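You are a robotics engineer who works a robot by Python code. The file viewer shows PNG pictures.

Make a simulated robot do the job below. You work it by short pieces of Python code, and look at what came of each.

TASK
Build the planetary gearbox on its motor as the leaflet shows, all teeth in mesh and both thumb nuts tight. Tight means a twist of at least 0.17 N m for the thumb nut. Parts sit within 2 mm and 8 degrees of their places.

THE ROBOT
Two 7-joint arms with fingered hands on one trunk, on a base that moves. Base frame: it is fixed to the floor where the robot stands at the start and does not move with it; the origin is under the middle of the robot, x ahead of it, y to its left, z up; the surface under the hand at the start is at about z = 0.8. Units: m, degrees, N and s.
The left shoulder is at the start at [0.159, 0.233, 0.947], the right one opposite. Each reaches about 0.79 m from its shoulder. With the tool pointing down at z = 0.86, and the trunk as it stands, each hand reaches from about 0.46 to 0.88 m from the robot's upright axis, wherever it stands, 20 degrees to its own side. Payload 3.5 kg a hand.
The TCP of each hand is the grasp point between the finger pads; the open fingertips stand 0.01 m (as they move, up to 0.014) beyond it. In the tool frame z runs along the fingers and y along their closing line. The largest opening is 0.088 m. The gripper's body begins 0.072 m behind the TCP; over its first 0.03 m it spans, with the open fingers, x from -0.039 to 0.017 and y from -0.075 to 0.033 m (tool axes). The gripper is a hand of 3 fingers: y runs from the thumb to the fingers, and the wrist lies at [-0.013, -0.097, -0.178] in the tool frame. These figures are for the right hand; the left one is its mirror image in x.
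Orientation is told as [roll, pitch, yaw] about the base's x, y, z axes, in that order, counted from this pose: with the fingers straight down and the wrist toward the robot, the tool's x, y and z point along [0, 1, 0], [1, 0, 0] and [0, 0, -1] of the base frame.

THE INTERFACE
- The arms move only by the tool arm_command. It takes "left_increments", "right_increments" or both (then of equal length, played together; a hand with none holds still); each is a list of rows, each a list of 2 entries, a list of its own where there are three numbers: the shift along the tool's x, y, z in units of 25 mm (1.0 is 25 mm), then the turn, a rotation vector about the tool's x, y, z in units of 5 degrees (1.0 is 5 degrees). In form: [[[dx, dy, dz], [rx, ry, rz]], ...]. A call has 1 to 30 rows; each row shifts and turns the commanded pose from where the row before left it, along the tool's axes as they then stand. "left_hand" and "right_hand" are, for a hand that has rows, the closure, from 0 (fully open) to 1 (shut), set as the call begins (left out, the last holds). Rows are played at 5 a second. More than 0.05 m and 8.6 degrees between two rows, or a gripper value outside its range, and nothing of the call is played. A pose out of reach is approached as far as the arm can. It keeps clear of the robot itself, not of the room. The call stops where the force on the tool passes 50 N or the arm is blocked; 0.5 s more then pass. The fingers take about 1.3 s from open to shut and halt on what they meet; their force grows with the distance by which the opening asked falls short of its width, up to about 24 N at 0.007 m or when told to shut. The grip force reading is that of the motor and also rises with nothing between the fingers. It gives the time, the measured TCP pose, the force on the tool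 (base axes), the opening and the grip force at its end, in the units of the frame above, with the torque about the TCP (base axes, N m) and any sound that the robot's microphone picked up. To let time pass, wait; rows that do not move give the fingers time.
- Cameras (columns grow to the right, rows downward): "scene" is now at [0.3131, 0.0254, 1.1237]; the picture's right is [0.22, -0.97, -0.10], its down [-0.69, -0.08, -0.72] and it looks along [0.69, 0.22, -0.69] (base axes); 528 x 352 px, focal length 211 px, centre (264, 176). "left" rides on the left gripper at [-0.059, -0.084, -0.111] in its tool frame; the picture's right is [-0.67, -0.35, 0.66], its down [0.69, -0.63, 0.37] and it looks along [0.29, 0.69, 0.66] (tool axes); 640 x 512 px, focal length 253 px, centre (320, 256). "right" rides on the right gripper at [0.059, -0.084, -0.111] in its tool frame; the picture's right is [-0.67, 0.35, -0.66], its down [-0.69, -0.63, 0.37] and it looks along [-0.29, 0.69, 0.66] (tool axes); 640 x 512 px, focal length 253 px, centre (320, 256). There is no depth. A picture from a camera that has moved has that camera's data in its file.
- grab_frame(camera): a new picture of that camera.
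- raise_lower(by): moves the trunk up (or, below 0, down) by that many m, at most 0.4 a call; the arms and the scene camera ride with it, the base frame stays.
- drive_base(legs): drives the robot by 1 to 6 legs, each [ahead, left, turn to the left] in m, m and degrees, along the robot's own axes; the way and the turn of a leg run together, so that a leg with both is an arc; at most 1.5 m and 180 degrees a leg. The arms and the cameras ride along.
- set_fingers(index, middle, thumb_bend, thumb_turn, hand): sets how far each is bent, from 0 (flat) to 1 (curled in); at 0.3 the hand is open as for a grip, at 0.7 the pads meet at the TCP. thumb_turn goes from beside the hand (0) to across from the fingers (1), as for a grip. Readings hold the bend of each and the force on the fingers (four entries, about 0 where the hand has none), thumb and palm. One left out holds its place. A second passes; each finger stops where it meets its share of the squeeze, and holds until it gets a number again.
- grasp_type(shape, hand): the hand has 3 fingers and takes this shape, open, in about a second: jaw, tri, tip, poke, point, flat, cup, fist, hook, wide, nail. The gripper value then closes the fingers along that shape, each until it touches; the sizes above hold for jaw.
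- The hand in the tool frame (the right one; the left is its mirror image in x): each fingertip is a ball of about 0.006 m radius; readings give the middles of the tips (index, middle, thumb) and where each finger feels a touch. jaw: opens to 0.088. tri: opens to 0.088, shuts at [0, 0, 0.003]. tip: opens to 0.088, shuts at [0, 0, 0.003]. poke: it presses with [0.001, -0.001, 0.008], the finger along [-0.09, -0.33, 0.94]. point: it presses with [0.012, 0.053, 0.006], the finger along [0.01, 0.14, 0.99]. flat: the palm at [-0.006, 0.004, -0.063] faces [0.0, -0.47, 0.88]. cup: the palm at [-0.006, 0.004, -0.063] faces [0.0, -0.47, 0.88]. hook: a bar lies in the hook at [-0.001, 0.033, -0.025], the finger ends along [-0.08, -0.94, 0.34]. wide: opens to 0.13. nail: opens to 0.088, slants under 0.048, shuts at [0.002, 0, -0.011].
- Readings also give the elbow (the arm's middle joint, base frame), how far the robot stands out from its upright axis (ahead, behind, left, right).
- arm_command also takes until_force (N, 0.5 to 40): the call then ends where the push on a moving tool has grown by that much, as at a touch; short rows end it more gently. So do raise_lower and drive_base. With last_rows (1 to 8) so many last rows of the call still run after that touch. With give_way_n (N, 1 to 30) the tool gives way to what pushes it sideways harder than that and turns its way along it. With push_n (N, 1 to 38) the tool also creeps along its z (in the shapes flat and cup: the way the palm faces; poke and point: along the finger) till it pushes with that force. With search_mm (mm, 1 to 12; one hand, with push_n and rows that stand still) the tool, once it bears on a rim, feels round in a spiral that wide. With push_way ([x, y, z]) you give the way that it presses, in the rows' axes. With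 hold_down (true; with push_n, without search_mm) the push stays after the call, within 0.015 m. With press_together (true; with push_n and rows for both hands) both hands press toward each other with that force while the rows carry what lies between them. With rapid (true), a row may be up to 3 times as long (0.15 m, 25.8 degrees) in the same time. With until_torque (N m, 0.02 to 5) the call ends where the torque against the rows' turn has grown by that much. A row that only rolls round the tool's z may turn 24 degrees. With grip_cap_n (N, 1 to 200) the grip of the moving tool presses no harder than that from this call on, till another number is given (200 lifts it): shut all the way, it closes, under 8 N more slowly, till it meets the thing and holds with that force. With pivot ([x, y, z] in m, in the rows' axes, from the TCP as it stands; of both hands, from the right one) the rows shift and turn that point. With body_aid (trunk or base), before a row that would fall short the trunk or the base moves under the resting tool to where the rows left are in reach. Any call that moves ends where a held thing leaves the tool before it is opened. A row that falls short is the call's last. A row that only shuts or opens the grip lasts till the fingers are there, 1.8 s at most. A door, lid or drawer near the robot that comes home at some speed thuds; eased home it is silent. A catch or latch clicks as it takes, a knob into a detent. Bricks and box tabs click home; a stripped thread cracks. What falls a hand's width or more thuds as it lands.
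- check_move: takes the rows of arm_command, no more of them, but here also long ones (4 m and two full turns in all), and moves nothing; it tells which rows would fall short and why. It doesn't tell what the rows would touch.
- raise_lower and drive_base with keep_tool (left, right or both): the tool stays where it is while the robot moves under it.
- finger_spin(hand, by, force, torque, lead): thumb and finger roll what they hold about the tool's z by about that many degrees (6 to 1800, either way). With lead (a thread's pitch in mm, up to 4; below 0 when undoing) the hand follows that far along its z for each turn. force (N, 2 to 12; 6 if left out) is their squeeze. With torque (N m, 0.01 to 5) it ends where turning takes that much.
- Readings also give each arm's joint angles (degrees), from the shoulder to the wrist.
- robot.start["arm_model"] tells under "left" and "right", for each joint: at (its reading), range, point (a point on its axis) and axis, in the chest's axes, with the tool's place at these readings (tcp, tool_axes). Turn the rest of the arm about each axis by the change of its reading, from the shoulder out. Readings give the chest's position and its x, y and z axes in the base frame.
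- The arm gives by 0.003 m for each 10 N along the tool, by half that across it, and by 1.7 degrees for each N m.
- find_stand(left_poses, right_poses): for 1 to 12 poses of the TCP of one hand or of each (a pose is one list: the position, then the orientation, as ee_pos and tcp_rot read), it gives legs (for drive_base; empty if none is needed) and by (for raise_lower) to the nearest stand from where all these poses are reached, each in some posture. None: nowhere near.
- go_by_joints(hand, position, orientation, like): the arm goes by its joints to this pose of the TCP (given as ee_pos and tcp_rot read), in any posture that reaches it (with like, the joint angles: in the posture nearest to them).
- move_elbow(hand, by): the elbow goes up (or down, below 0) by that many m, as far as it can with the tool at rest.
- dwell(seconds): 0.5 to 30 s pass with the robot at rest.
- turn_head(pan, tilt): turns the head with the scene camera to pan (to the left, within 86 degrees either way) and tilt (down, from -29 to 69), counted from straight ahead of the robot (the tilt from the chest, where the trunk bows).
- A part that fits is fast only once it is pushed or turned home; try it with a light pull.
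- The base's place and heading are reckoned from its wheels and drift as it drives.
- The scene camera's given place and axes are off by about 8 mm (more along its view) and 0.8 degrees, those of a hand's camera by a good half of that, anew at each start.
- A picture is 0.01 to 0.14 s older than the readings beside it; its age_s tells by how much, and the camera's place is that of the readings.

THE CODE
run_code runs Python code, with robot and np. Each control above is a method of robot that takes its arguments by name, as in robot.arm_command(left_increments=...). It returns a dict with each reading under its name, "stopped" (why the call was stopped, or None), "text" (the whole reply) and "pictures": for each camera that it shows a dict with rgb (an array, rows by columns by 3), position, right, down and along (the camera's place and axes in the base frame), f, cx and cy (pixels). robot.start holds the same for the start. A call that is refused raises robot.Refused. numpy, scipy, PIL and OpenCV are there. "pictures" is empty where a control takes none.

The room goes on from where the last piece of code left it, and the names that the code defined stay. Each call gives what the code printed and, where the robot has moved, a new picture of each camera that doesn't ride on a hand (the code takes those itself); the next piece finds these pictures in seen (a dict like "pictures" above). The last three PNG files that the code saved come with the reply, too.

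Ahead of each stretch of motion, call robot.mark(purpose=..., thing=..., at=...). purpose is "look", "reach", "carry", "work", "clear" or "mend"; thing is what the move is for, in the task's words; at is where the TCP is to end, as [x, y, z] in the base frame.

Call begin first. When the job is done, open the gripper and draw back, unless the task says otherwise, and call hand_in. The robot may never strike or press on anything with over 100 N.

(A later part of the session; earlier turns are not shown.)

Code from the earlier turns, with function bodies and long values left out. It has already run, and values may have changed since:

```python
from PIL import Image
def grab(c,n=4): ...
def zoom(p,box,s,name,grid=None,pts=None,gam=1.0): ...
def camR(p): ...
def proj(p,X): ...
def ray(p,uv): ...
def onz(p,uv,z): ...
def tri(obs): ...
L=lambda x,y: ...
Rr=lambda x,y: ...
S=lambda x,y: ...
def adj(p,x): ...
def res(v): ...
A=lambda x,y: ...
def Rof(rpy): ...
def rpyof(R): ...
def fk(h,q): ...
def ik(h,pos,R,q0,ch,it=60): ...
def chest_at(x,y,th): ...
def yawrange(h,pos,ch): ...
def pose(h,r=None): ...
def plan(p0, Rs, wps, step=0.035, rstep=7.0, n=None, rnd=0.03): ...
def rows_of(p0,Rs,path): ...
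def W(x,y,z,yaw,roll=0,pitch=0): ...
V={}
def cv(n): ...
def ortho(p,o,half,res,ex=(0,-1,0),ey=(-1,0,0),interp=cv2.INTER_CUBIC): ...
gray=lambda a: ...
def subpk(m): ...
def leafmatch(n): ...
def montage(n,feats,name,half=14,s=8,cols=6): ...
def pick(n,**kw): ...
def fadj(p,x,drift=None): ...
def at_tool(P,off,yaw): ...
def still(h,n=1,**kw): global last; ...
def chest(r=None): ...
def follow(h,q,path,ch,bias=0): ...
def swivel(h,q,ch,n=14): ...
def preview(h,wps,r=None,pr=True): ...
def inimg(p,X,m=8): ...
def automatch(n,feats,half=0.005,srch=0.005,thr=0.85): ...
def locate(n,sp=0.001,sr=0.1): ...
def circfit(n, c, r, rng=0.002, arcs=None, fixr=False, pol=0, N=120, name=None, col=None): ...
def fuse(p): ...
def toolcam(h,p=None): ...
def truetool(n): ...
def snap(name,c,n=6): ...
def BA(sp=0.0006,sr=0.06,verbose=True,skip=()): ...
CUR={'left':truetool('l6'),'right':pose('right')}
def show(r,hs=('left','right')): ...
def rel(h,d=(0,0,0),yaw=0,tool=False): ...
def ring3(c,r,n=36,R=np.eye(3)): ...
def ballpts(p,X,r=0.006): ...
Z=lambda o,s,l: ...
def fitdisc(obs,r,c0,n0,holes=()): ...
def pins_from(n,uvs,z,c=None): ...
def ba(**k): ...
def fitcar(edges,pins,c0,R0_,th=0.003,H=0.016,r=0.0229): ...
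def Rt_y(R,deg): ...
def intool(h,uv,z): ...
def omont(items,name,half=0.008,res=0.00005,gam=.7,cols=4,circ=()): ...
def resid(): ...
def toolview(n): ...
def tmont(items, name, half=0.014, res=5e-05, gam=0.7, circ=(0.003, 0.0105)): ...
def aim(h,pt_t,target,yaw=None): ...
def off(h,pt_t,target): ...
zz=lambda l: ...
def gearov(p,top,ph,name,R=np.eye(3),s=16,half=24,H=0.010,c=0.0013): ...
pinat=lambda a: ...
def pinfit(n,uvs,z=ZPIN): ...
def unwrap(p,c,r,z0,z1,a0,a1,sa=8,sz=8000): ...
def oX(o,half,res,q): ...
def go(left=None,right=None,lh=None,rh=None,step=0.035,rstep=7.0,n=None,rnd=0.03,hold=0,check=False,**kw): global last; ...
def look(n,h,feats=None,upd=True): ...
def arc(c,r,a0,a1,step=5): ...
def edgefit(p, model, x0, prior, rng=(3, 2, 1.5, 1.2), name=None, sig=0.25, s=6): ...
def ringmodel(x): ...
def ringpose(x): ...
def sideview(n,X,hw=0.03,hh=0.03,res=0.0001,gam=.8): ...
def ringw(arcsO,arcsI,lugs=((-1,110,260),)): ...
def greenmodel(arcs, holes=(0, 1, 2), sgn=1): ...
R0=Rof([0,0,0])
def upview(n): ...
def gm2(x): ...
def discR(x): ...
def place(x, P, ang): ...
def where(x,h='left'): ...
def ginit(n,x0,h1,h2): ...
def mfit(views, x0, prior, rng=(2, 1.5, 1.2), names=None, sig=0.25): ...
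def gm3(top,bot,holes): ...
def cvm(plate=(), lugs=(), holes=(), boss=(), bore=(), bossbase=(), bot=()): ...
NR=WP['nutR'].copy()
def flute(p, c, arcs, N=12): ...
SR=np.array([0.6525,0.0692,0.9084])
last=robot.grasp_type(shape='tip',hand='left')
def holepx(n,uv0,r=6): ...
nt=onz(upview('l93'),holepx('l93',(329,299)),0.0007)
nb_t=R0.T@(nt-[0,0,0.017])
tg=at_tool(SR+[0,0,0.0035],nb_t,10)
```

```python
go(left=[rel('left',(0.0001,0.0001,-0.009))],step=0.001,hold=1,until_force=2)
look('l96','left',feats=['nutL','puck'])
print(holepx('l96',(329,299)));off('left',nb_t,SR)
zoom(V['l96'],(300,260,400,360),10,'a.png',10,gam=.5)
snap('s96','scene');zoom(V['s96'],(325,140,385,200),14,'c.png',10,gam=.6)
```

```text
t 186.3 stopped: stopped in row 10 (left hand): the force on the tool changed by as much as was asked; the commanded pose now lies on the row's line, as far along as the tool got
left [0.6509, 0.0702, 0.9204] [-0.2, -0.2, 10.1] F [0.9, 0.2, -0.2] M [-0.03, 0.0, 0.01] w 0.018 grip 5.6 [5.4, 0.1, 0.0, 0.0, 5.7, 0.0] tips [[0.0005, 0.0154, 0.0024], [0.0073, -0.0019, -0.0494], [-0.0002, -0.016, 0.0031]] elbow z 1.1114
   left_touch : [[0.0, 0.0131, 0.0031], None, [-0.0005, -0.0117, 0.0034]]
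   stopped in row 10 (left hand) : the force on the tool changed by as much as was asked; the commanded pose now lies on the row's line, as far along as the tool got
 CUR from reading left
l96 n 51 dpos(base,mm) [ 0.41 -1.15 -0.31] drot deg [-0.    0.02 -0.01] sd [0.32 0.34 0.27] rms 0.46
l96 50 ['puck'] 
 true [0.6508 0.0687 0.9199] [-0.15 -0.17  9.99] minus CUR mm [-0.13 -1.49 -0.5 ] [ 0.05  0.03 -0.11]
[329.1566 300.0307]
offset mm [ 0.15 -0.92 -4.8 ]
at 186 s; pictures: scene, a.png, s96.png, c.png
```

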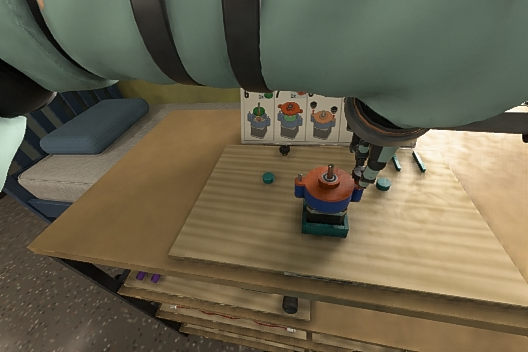

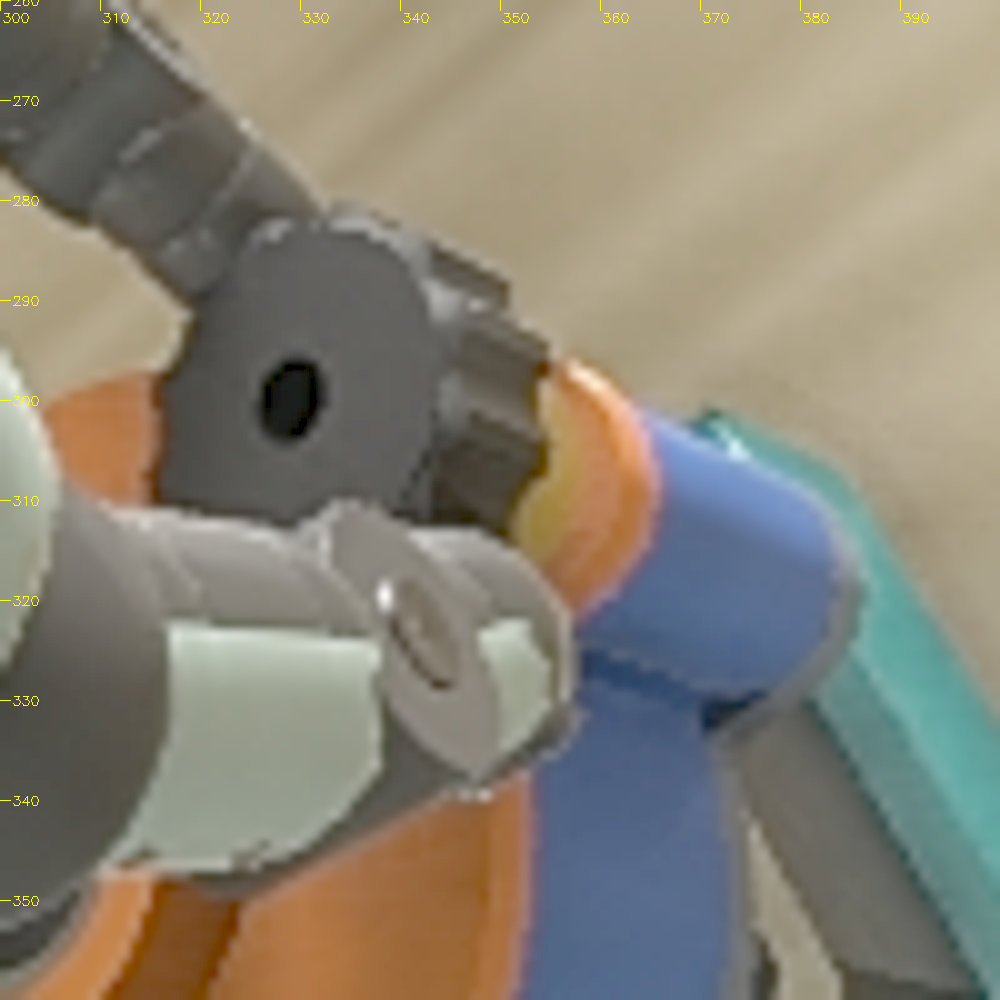

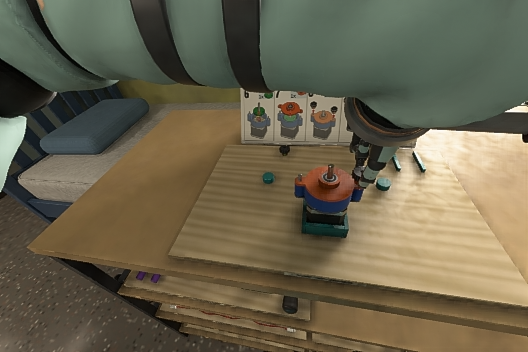

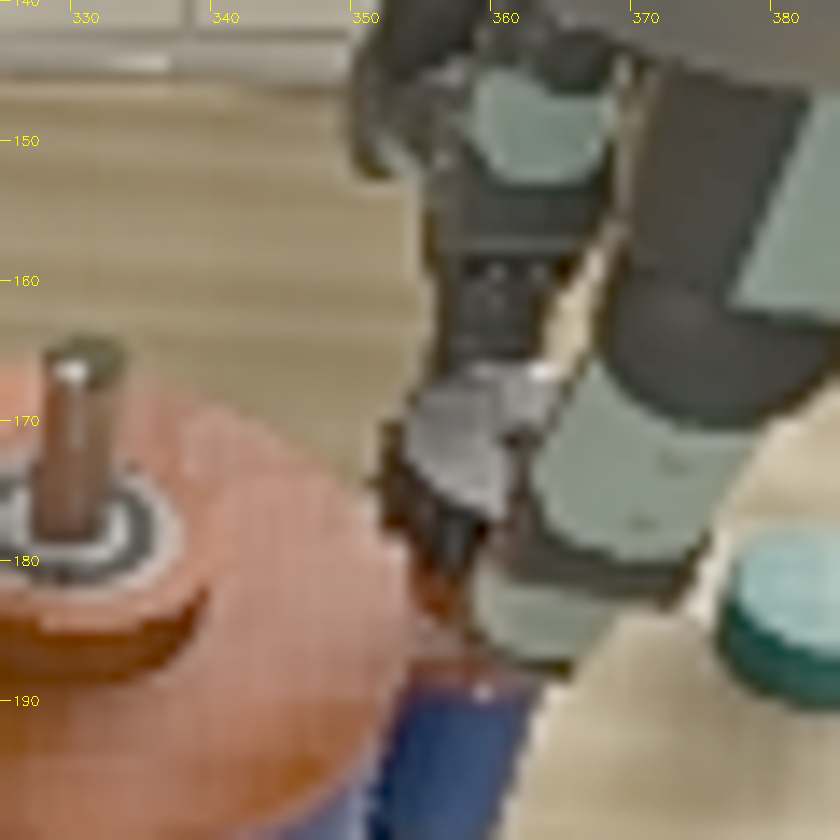

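```python
robot.mark(purpose='work',thing='thumb nut',at=[SR[0],SR[1],0.913])
last=robot.finger_spin(hand='left',by=720,force=6,torque=0.1,lead=0.8);show(last,('left',))
look('l97','left',feats=['nutL','puck'])
hp=holepx('l97',(330,300));print(hp)
def nutz(n,hp,S):
    p=cv(n);zs=np.linspace(0.905,0.93,251);d=[np.linalg.norm(onz(p,hp,z)[:2]-S[:2]) for z in zs];k=int(np.argmin(d));return round(zs[k],4),round(d[k]*1000,2)
print('nut top',nutz('l96',holepx('l96',(329,299)),SR),nutz('l97',hp,SR))
zoom(V['l97'],(300,260,400,360),10,'a.png',10,gam=.5)
snap('s97','scene');zoom(V['s97'],(325,140,385,200),14,'c.png',10,gam=.6)
```

```text
t 228.2 stopped: None
left [0.6503, 0.069, 0.9181] [-0.2, -0.2, 10.0] F [0.4, -0.2, 0.0] M [0.01, -0.02, 0.02] w 0.0273 grip 0.1 [0.1, 0.1, 0.0, 0.1, 0.0, 0.1] tips [[-0.0003, 0.0204, 0.0044], [0.0075, -0.0024, -0.043], [0.0021, -0.0206, 0.0028]] elbow z 1.1114
   fingers rolled : 718.0
   strokes : 21
l97 n 51 dpos(base,mm) [ 0.76 -0.78 -0.59] drot deg [-0.03  0.05 -0.03] sd [0.38 0.31 0.32] rms 0.46
l97 50 ['puck'] 
 true [0.6514 0.0678 0.9185] [-0.17 -0.22  9.91] minus CUR mm [ 0.63 -0.94 -1.43] [-0.02 -0.05 -0.09]
[328.4446 302.5375]
nut top (np.float64(0.9202), np.float64(0.03)) (np.float64(0.9183), np.float64(0.35))
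at 228 s; pictures: scene, a.png, s97.png, c.png
```

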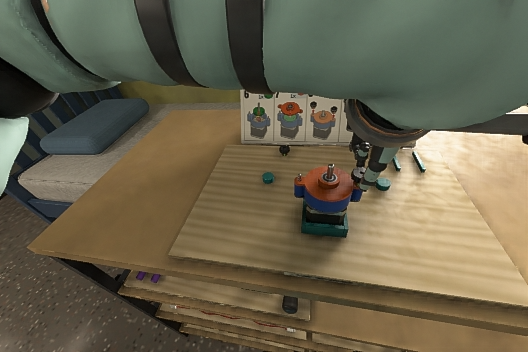

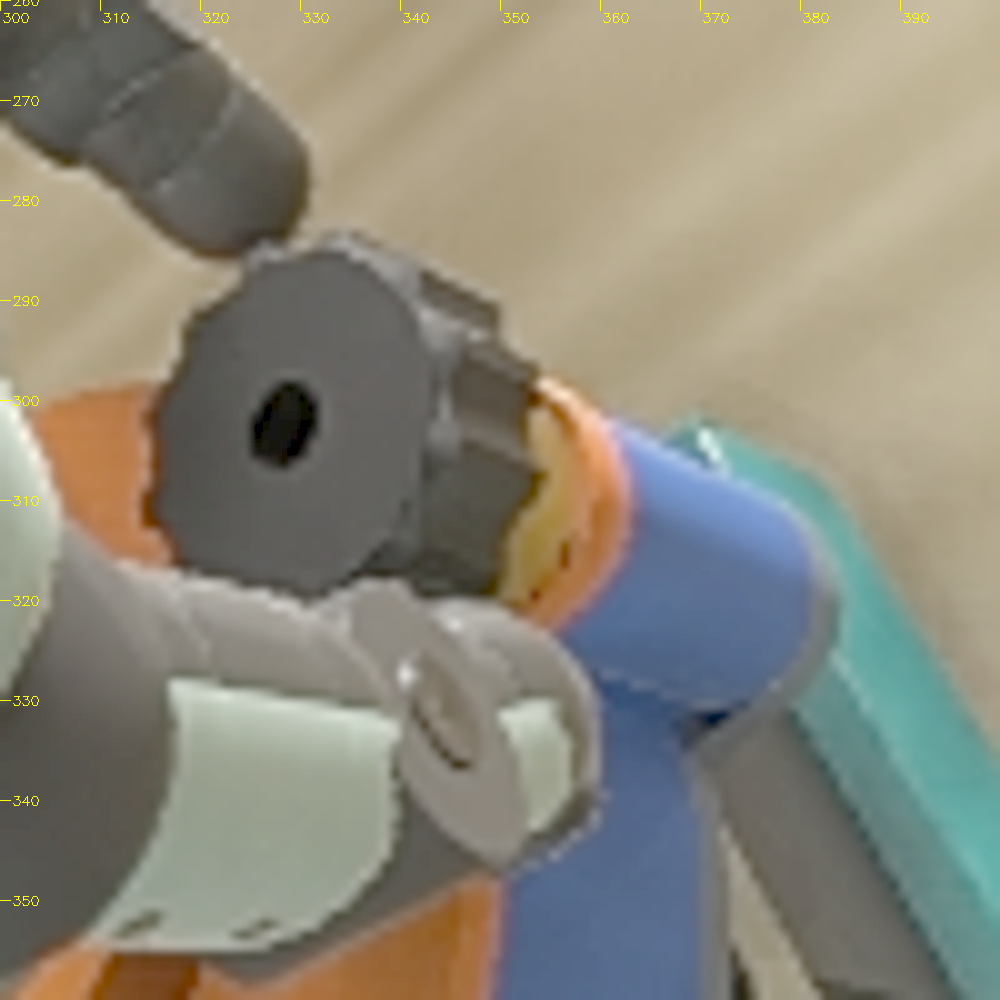

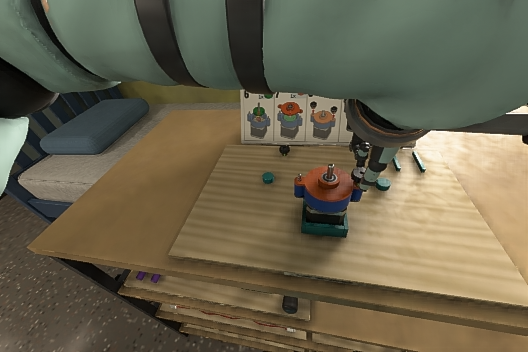

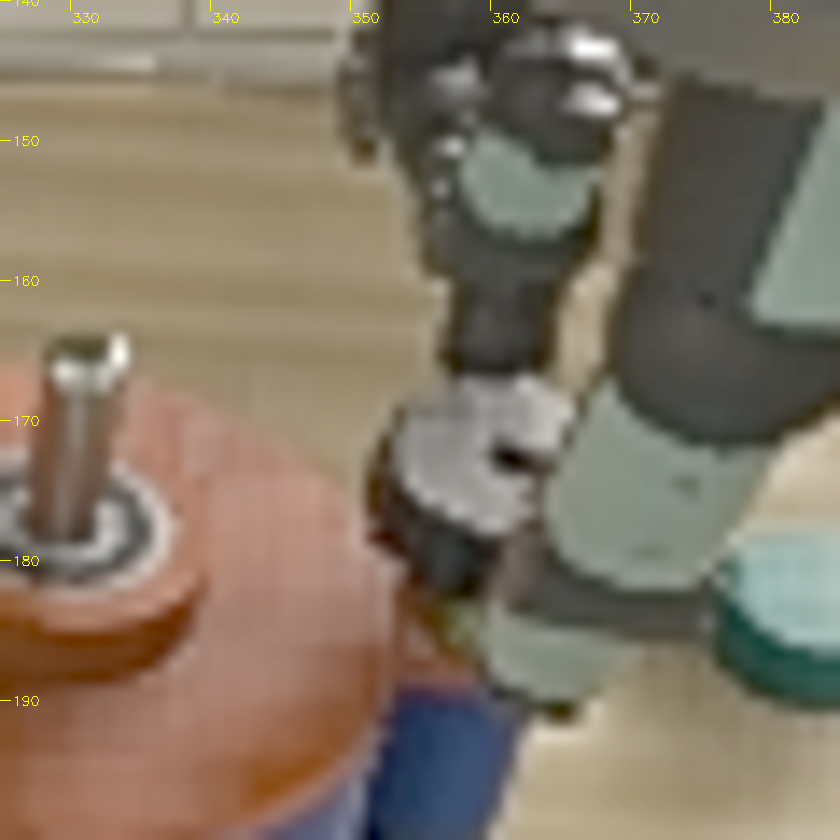

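```python
print(onz(upview('l97'),hp,0.9183-CUR['left'][0][2]))
last=robot.finger_spin(hand='left',by=1000,force=6,torque=0.1,lead=0.9);show(last,('left',))
look('l98','left',feats=['nutL','puck'])
hp=holepx('l98',(329,302));print(hp,'nut top',nutz('l98',hp,SR),onz(upview('l98'),hp,nutz('l98',hp,SR)[0]-CUR['left'][0][2]))
zoom(V['l98'],(300,260,400,360),10,'a.png',10,gam=.5)
snap('s98','scene');zoom(V['s98'],(325,140,385,200),14,'c.png',10,gam=.6)
```

```text
[ 0.0012  0.0015 -0.0002]
t 283.6 stopped: the grip shut on nothing
left [0.6506, 0.0687, 0.9275] [-0.3, 0.0, -5.4] F [0.8, -0.7, 0.1] M [-0.01, -0.02, 0.0] w 0.0057 grip 10.5 [0.1, 0.1, 0.0, 0.0, 0.0, 0.1] tips [[-0.0022, 0.0025, 0.0026], [0.0068, -0.0035, -0.0438], [0.0011, -0.005, 0.0005]] elbow z 1.0954
   left_mean force : [0.34, 0.13, 1.51]
   right_mean force : [0.18, 0.47, 0.01]
   fingers rolled : 622.0
   strokes : 18
l98 n 40 dpos(base,mm) [ 0.49 -1.47 -0.33] drot deg [-0.05  0.03 -0.01] sd [0.42 0.39 0.36] rms 0.48
l98 39 ['puck'] 
 true [0.6516 0.0675 0.9267] [-0.33 -0.05 -5.41] minus CUR mm [ 0.2  -0.23  8.2 ] [ -0.16   0.17 -15.32]
[330.3635 303.7844] nut top (np.float64(0.9248), np.float64(0.16)) [ 0.0009  0.0017 -0.0019]
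at 284 s; pictures: scene, a.png, s98.png, c.png
```

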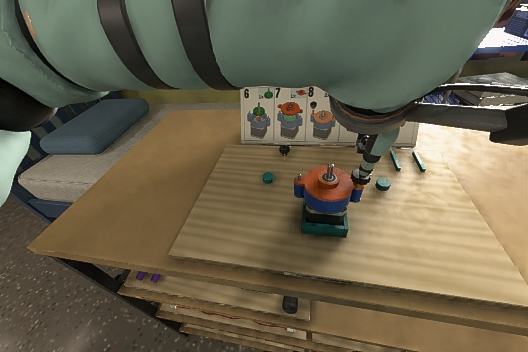

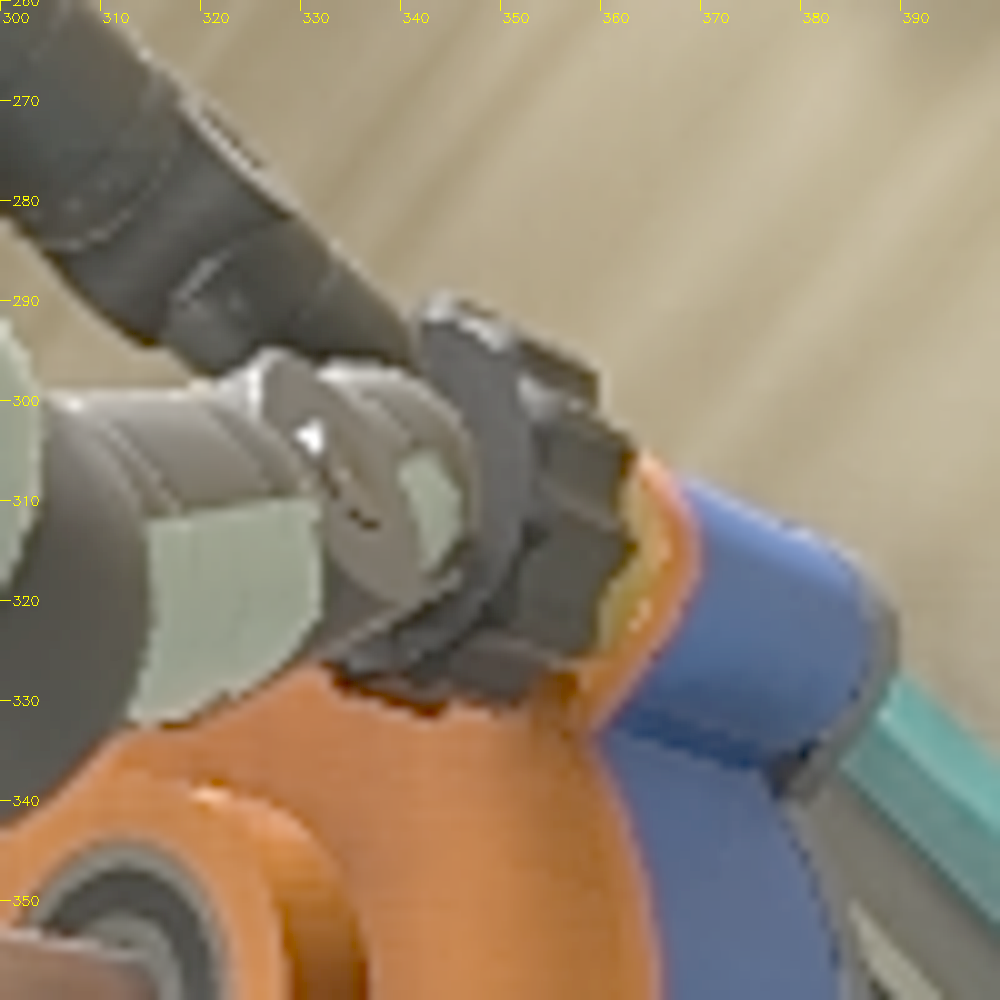

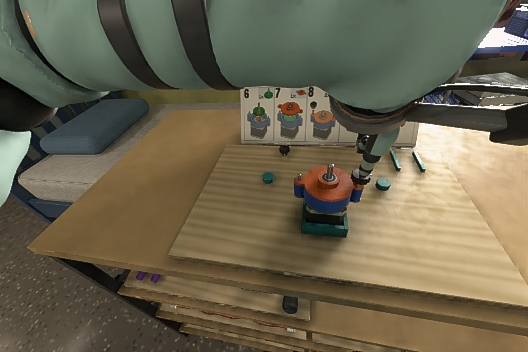

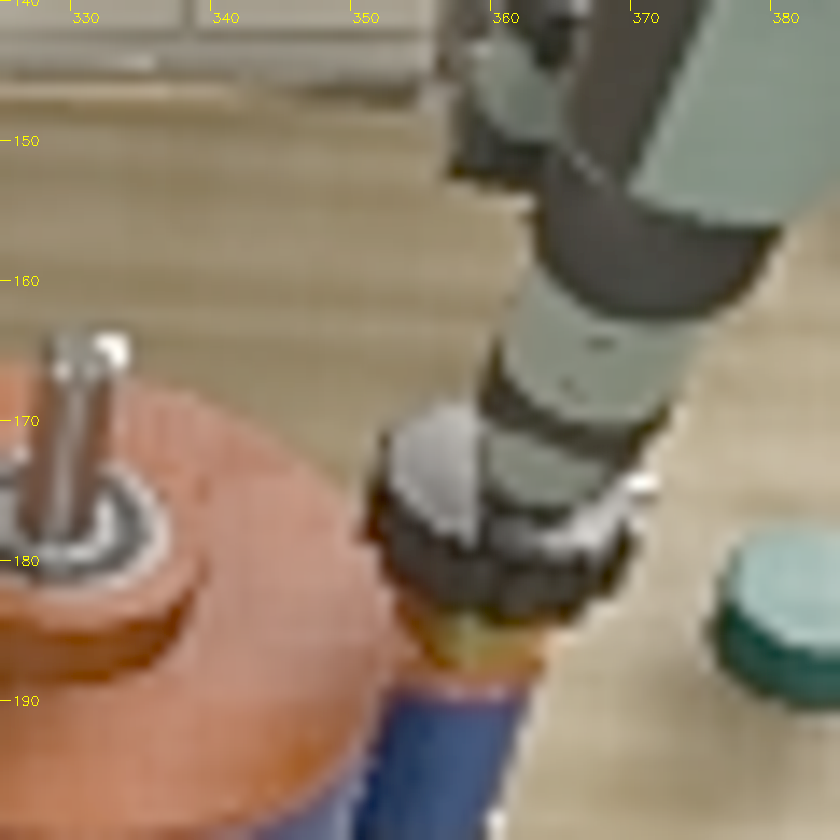

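```python
print(last['text'][-600:])
# nut geometry on the board
def nutm(az,collar=True,hole=True):
    def model(x):
        H,rc,rh=x[3:6]*1e-3
        A=([arc((0,0,0),rh,0,340,20)] if hole else [])+([arc((0,0,-H),rc,az-60,az+60,8)] if collar else [])
        P=np.vstack([a[0] for a in A]);T=np.vstack([a[1] for a in A]);return P+x[:3]*1e-3,T
    return model
def azc(n,X): return np.degrees(np.arctan2(*(cv(n)['position']-X)[1::-1]))
xn,sd,m=mfit([(cv(n),nutm(azc(n,NR))) for n in ('l17','l80','l83','l18','l22')]+[(cv('l90'),nutm(azc('l90',NR)+10,collar=False))],np.array([818.7,160.4,829.1,18.5,7,2.3]),np.array([1,1,1,2,1,.5]),names=['f.png']);print(xn.round(2),sd.round(2),m)
for n,z in (('l96',0.9202),('l97',0.9183),('l98',0.9165)):
    X=np.array([SR[0],SR[1],0.903]);a=sideview(n,X,0.016,res=0.00006,gam=.6);Image.fromarray(a).save(n+'s.png')
Image.fromarray(np.hstack([np.array(Image.open(n+'s.png')) for n in ('l96','l97','l98')])).save('a.png')
```

```text
0, 0.1, 0.1, 0.1]
right_fingertips: [[0.0046, 0.0489, 0.0025], [-0.0094, 0.0495, 0.0027], [0.0002, -0.0502, 0.0008]]
right_joint angles: [168.9, 95.6, -94.2, 110.1, -113.4, 115.9, -172.4]
right_elbow: [0.4007, -0.4023, 1.1169]
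trunk travel left (down, up): [-0.054, 0.401]
robot x, y, heading: [0.1104, 0.0456, 6.8]
stands out: [0.577, 0.255, 0.327, 0.55]
chest position: [0.2078, 0.0587, 0.9521]
chest axes: [[0.9048, 0.1081, -0.412], [-0.1182, 0.993, 0.0011], [0.4092, 0.0477, 0.9112]]
head pan, tilt: [13.7, 19.9]
stops so far: 1
fingers rolled: 622.0
strokes: 18
stopped: the grip shut on nothing
[819.2  160.55 828.86  19.07   7.24   2.49] [0.08 0.04 0.05 0.13 0.15 0.03] 0.12178338391884252
at 284 s; pictures: l97s.png, l98s.png, a.png
```

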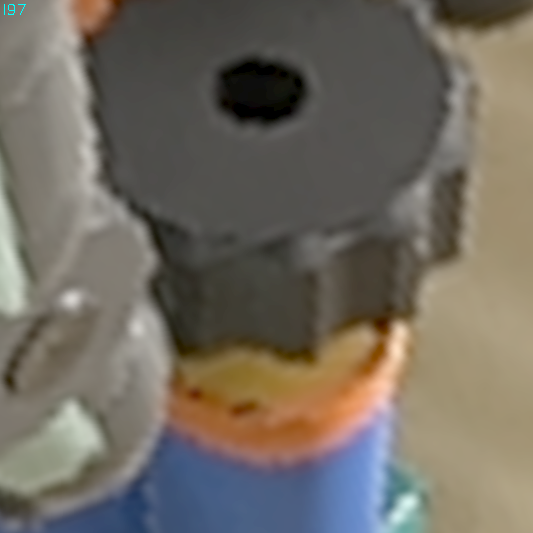

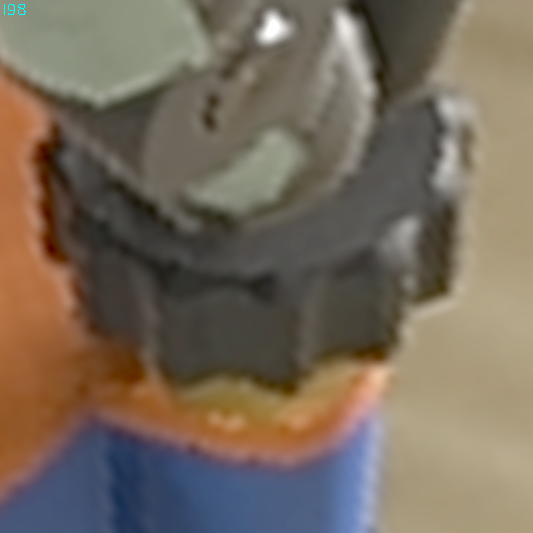

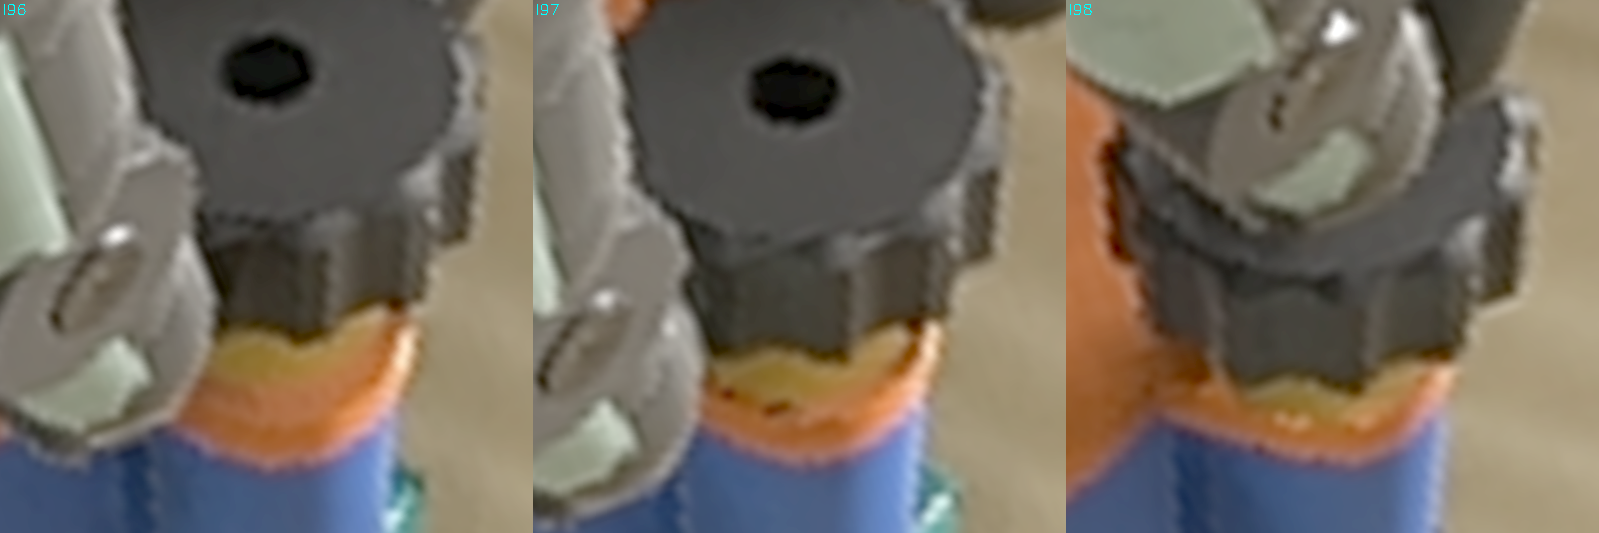

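```python
robot.mark(purpose='mend',thing='thumb nut',at=[SR[0],SR[1],0.9135])
last=robot.grasp_type(shape='tri',hand='left')
NT=np.array([SR[0],SR[1],0.9135]);ot=(0.0003,0.0015,0)
go(left=[at_tool(NT+[0,0,0.006],ot,12),at_tool(NT,ot,20)],lh=0.55,step=0.005,rstep=6,rnd=0.003,hold=2)
look('l99','left',feats=['nutL','puck'])
hp=holepx('l99',(327,298));print(hp,'nut top',nutz('l99',hp,SR),onz(upview('l99'),hp,nutz('l99',hp,SR)[0]-CUR['left'][0][2]))
zoom(V['l99'],(300,260,400,360),10,'a.png',10,gam=.5)
```

```text
t 286.5 stopped: None
left [0.6505, 0.0682, 0.9148] [-0.2, 0.1, 20.1] F [0.0, 0.4, -0.2] M [-0.01, 0.0, 0.03] w 0.0392 grip 0.0 [0.1, 0.0, 0.0, 0.1, 0.1, 0.0] tips [[-0.0069, 0.0266, 0.0021], [0.0068, 0.025, 0.003], [-0.0003, -0.0256, 0.0016]] elbow z 1.1316
   left_mean force : [-0.08, 0.24, 0.0]
   right_mean force : [-0.62, -0.34, -0.29]
l99 n 47 dpos(base,mm) [ 0.28 -1.53  0.1 ] drot deg [-0.01 -0.03 -0.04] sd [0.32 0.37 0.32] rms 0.33
l99 46 ['puck'] 
 true [0.6511 0.0674 0.9144] [-0.13  0.12 20.05] minus CUR mm [-0.05 -0.96  0.91] [-0.13  0.12  0.05]
[324.9643 301.1786] nut top (np.float64(0.917), np.float64(0.7)) [0.0015 0.0018 0.0026]
at 287 s; pictures: scene, l99.png, a.png
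```

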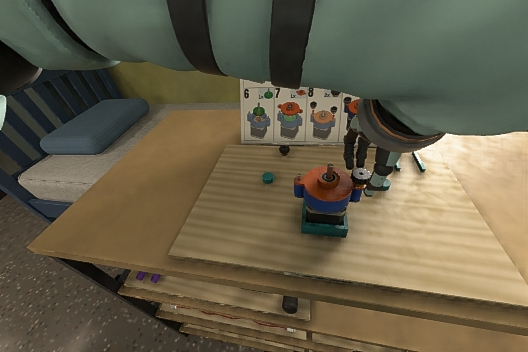

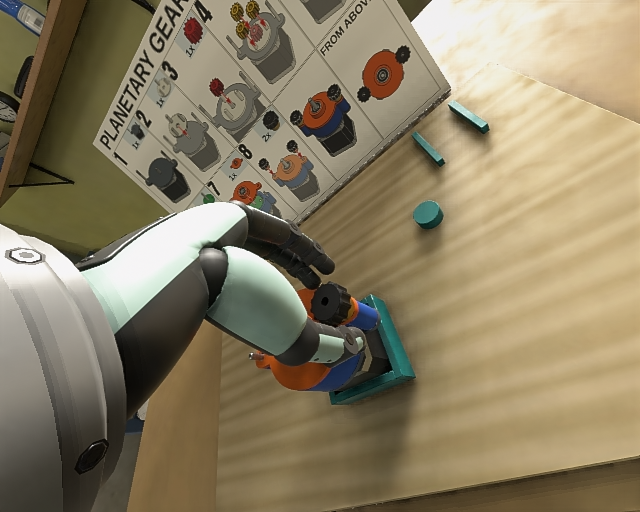

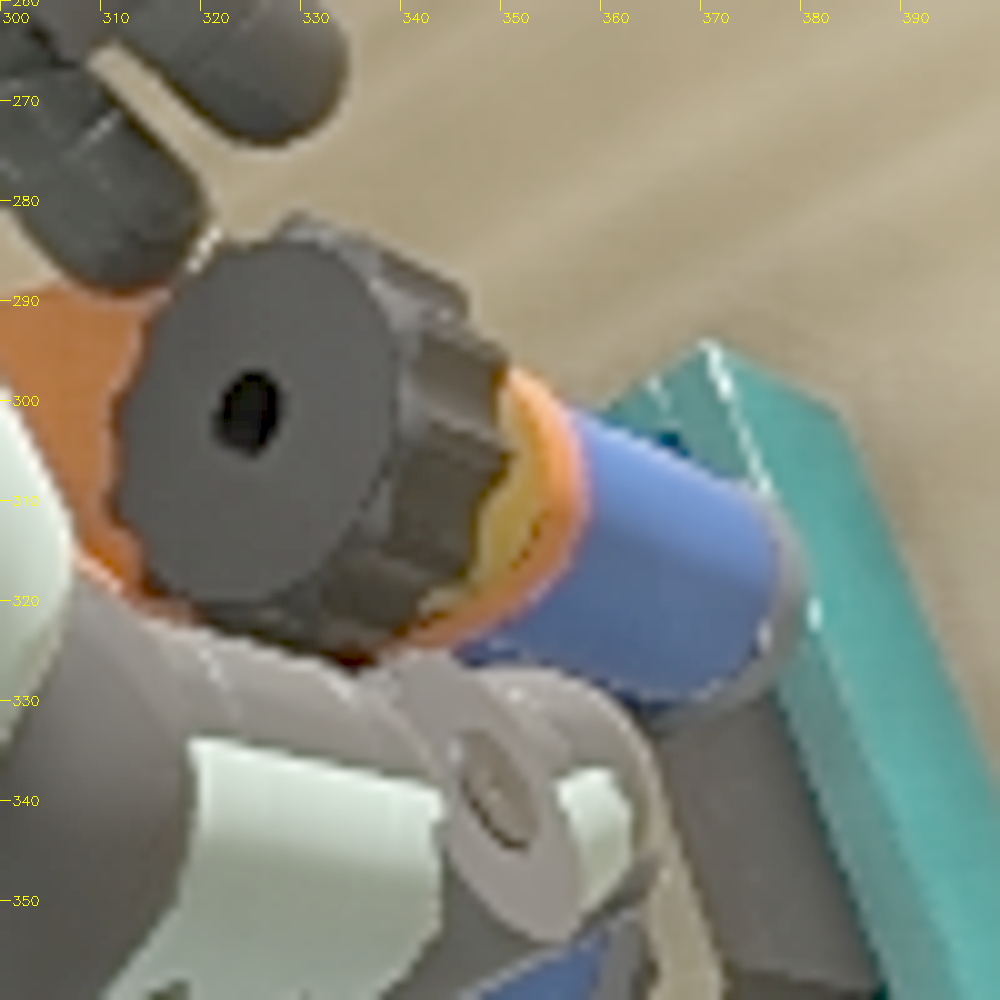

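```python
go(left=[rel('left',(0.0017,0.0002,0.001),tool=True)],hold=1)
still('left',1,left_hand=1.0,grip_cap_n=16)
r0=still('left',2)
snap('l100','left');zoom(V['l100'],(300,260,400,360),10,'a.png',10,gam=.5);print(holepx('l100',(327,298)))
```

```text
t 287.0 stopped: None
left [0.6502, 0.0706, 0.9138] [-0.2, 0.1, 20.1] F [0.0, -0.6, -0.6] M [-0.01, 0.02, -0.01] w 0.0392 grip 0.0 [0.0, 0.0, 0.0, 0.1, 0.1, 0.0] tips [[-0.0069, 0.0266, 0.0021], [0.0068, 0.025, 0.003], [-0.0003, -0.0256, 0.0016]] elbow z 1.1314
t 288.7 stopped: None
left [0.6501, 0.0707, 0.9136] [-0.2, 0.1, 20.1] F [-0.3, 0.5, -0.1] M [0.02, 0.01, -0.01] w 0.0175 grip 16.2 [6.9, 6.5, 0.0, 0.0, 13.8, 0.1] tips [[-0.0083, 0.0145, 0.0033], [0.0075, 0.014, 0.0027], [0.0, -0.0168, 0.0023]] elbow z 1.1314
   left_mean force : [0.14, 0.2, -0.03]
   left_touch : [[-0.0061, 0.0114, 0.0038], [0.0054, 0.0109, 0.0029], [0.0008, -0.0121, 0.0021]]
   right_mean force : [-0.01, 0.07, 0.03]
t 289.1 stopped: None
left [0.6501, 0.0707, 0.9136] [-0.2, 0.1, 20.1] F [-0.8, 1.1, 0.0] M [-0.04, -0.02, 0.03] w 0.0171 grip 16.1 [6.9, 6.7, 0.0, 0.1, 13.9, 0.1] tips [[-0.0083, 0.0145, 0.0033], [0.0075, 0.014, 0.0027], [0.0, -0.0168, 0.0023]] elbow z 1.1314
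   left_mean force : [-0.05, 0.63, -0.13]
   left_touch : [[-0.0063, 0.0108, 0.0033], [0.0065, 0.0109, 0.0032], [0.0004, -0.0123, 0.0021]]
   right_mean force : [0.24, 0.01, 0.02]
[325.1028 298.1927]
at 289 s; pictures: scene, l100.png, a.png
```

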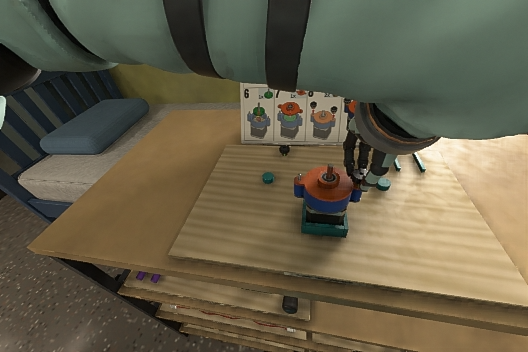

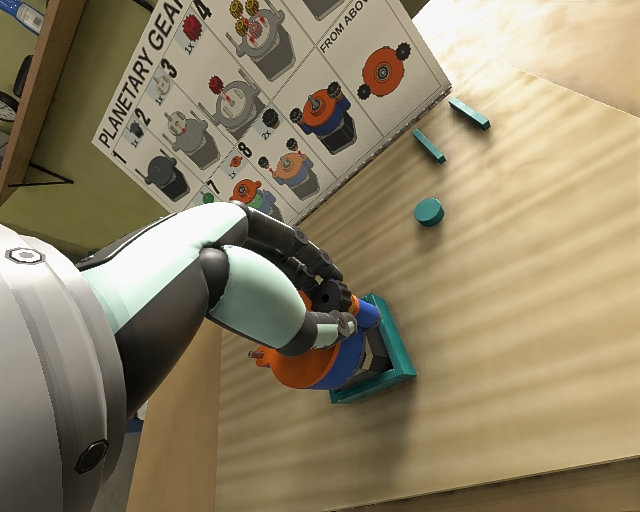

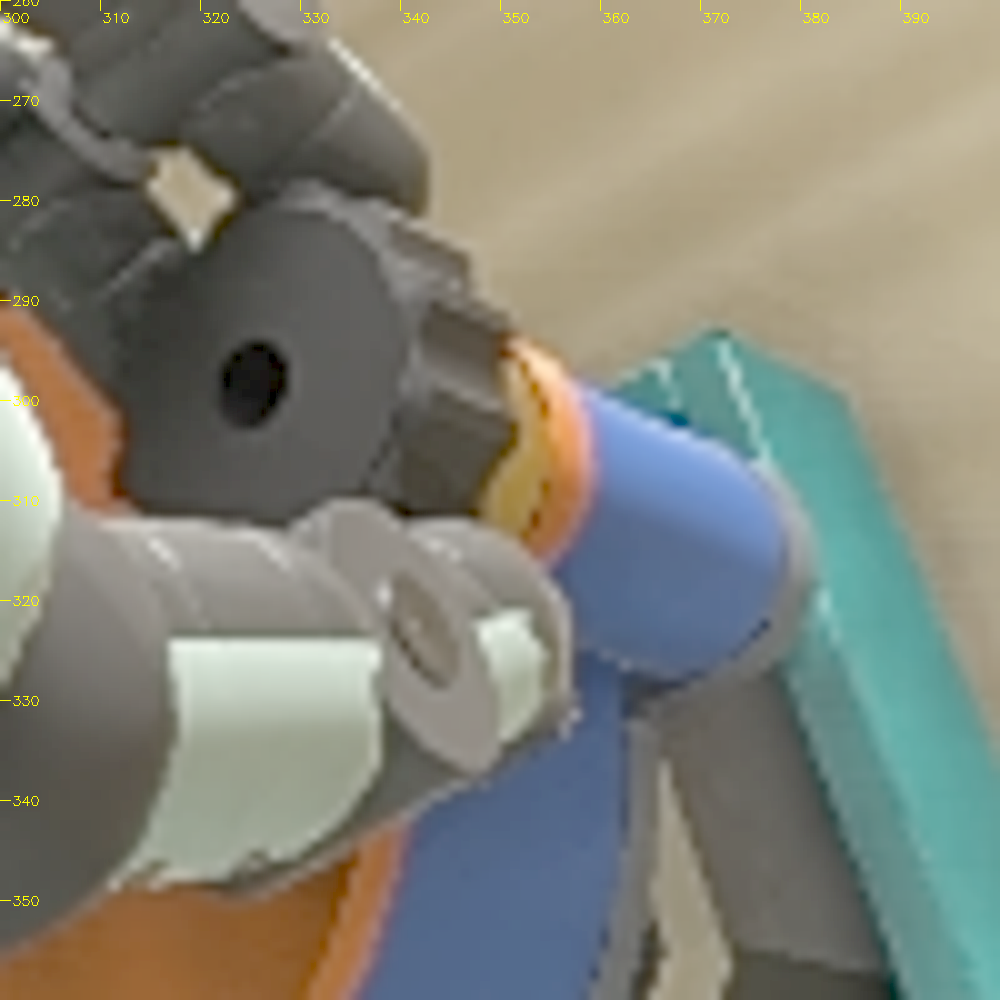

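```python
robot.mark(purpose='work',thing='thumb nut',at=[SR[0],SR[1],0.9135])
last=robot.arm_command(left_increments=[[[0,0,0],[0,0,0.5]]]*20,until_torque=0.24,pivot=[0,0.0008,0]);show(last,('left',))
CUR['left']=pose('left')
look('l101','left',feats=['nutL','puck'])
zoom(V['l101'],(300,260,400,360),10,'a.png',10,gam=.5);print(holepx('l101',(326,298)))
snap('s101','scene');zoom(V['s101'],(285,150,385,240),9,'c.png',10,gam=.6)
```

```text
t 295.9 stopped: None
left [0.6506, 0.0733, 0.9128] [0.0, -0.2, -29.4] F [2.6, 3.0, 0.1] M [-0.02, -0.04, 0.18] w 0.0171 grip 16.2 [8.8, 7.9, 0.0, 0.0, 14.2, 0.1] tips [[-0.0068, 0.0148, 0.0031], [0.008, 0.011, 0.003], [0.0008, -0.015, 0.0016]] elbow z 1.0454
   left_touch : [[-0.0062, 0.0122, 0.0031], [0.0048, 0.0098, 0.0037], [0.0008, -0.0121, 0.0025]]
l101 n 24 dpos(base,mm) [ 0.13 -0.38 -0.27] drot deg [-0.05  0.02 -0.02] sd [0.34 0.36 0.29] rms 0.28
l101 22 ['nutL', 'puck'] 
 true [0.6514 0.0729 0.9126] [  0.03  -0.21 -29.49] minus CUR mm [ 0.78 -0.4  -0.22] [ 0.03 -0.01 -0.09]
[328.2365 295.8788]
at 296 s; pictures: scene, a.png, s101.png, c.png
```

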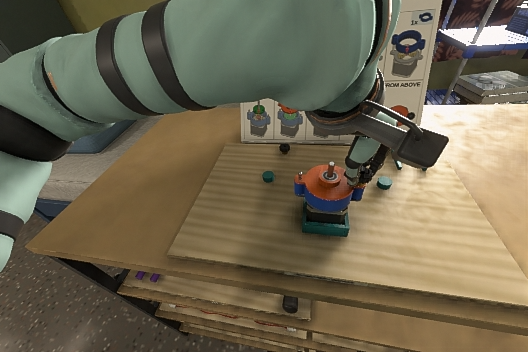

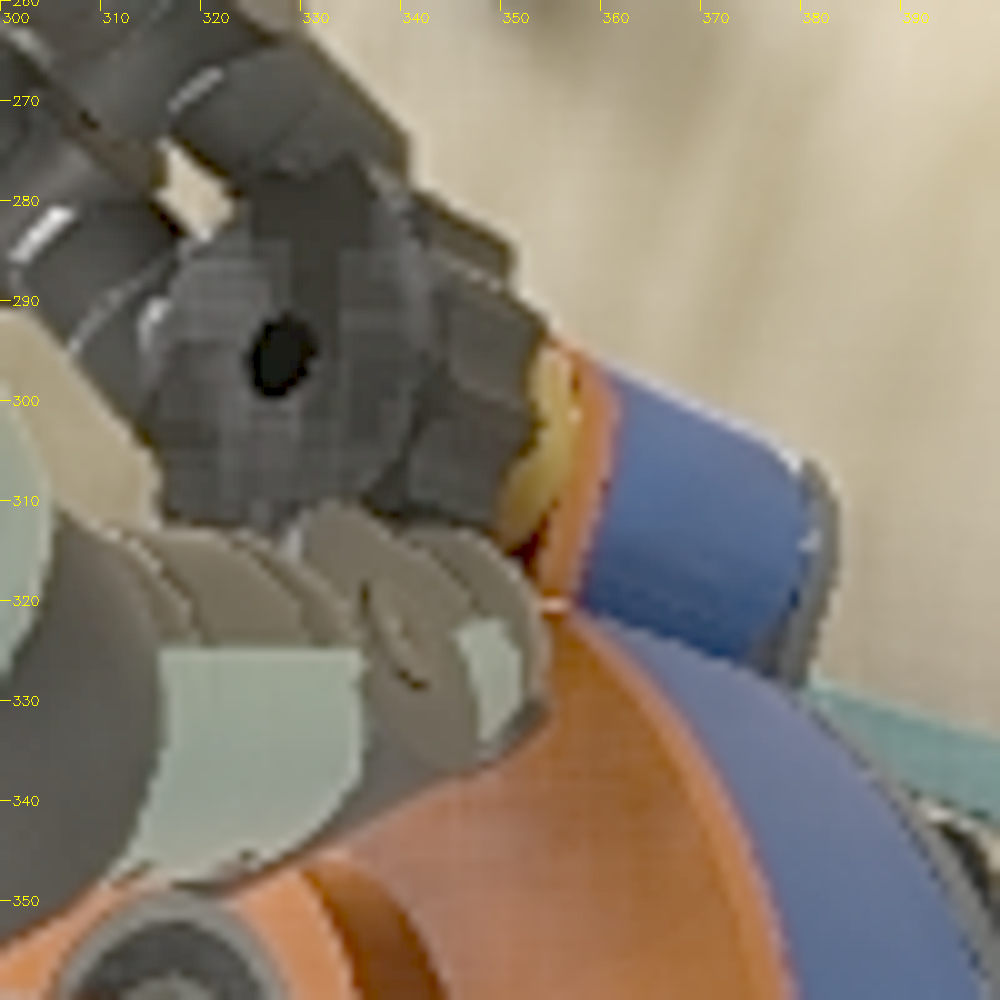

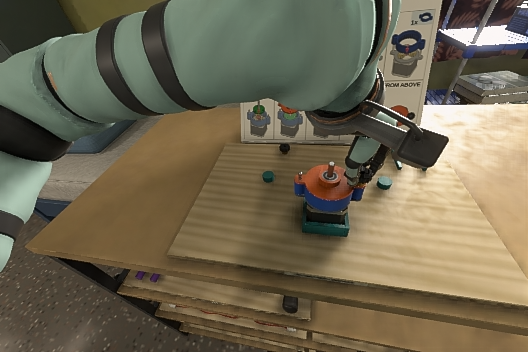

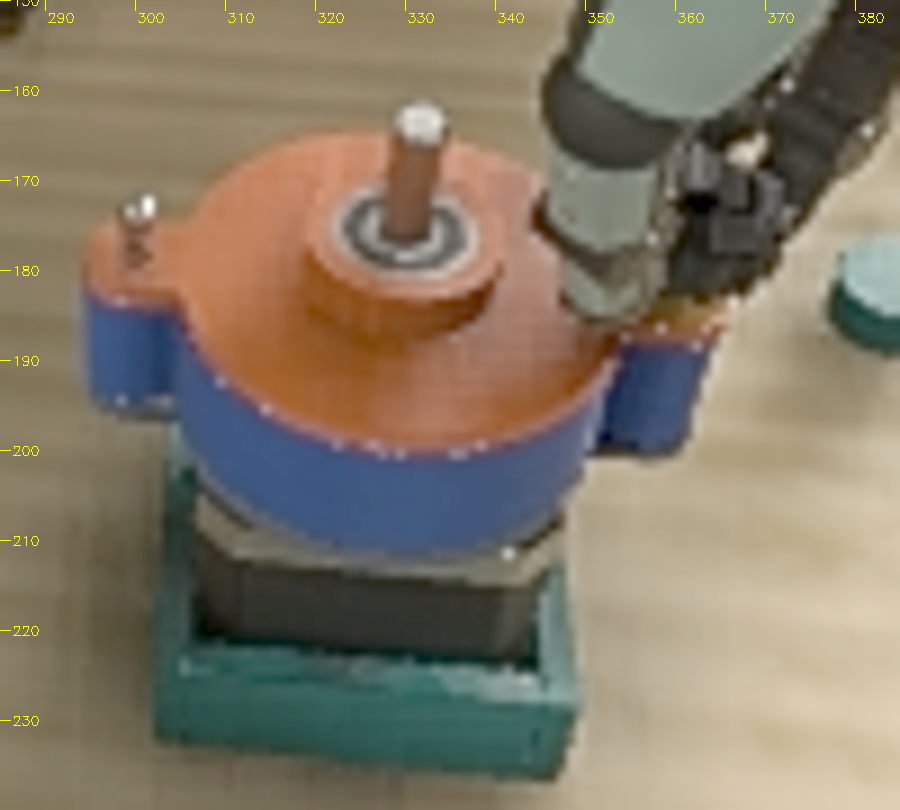

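```python
look_=None
V['l100']['rd']
T=[]
for n,z in (('l99',0.0021),('l100',0.003),('l101',0.0039)):
    q=onz(upview(n),holepx(n,(326,298) if n!='l99' else (325,301)),z);print(n,q)
    T.append((n,R0.T@(q-[0,0,0.011])))
tmont(T,'a.png',half=0.015,res=0.00006,gam=.5,circ=(0.012,))
tmont([(n,X-[0,0,0.011]) for n,X in T],'b.png',half=0.015,res=0.00006,gam=.5,circ=(0.012,))
```

```text
l99 [0.0018 0.002  0.0021]
l100 [0.0026 0.0005 0.003 ]
l101 [ 0.0016 -0.0023  0.0039]
at 296 s; pictures: a.png, b.png
```

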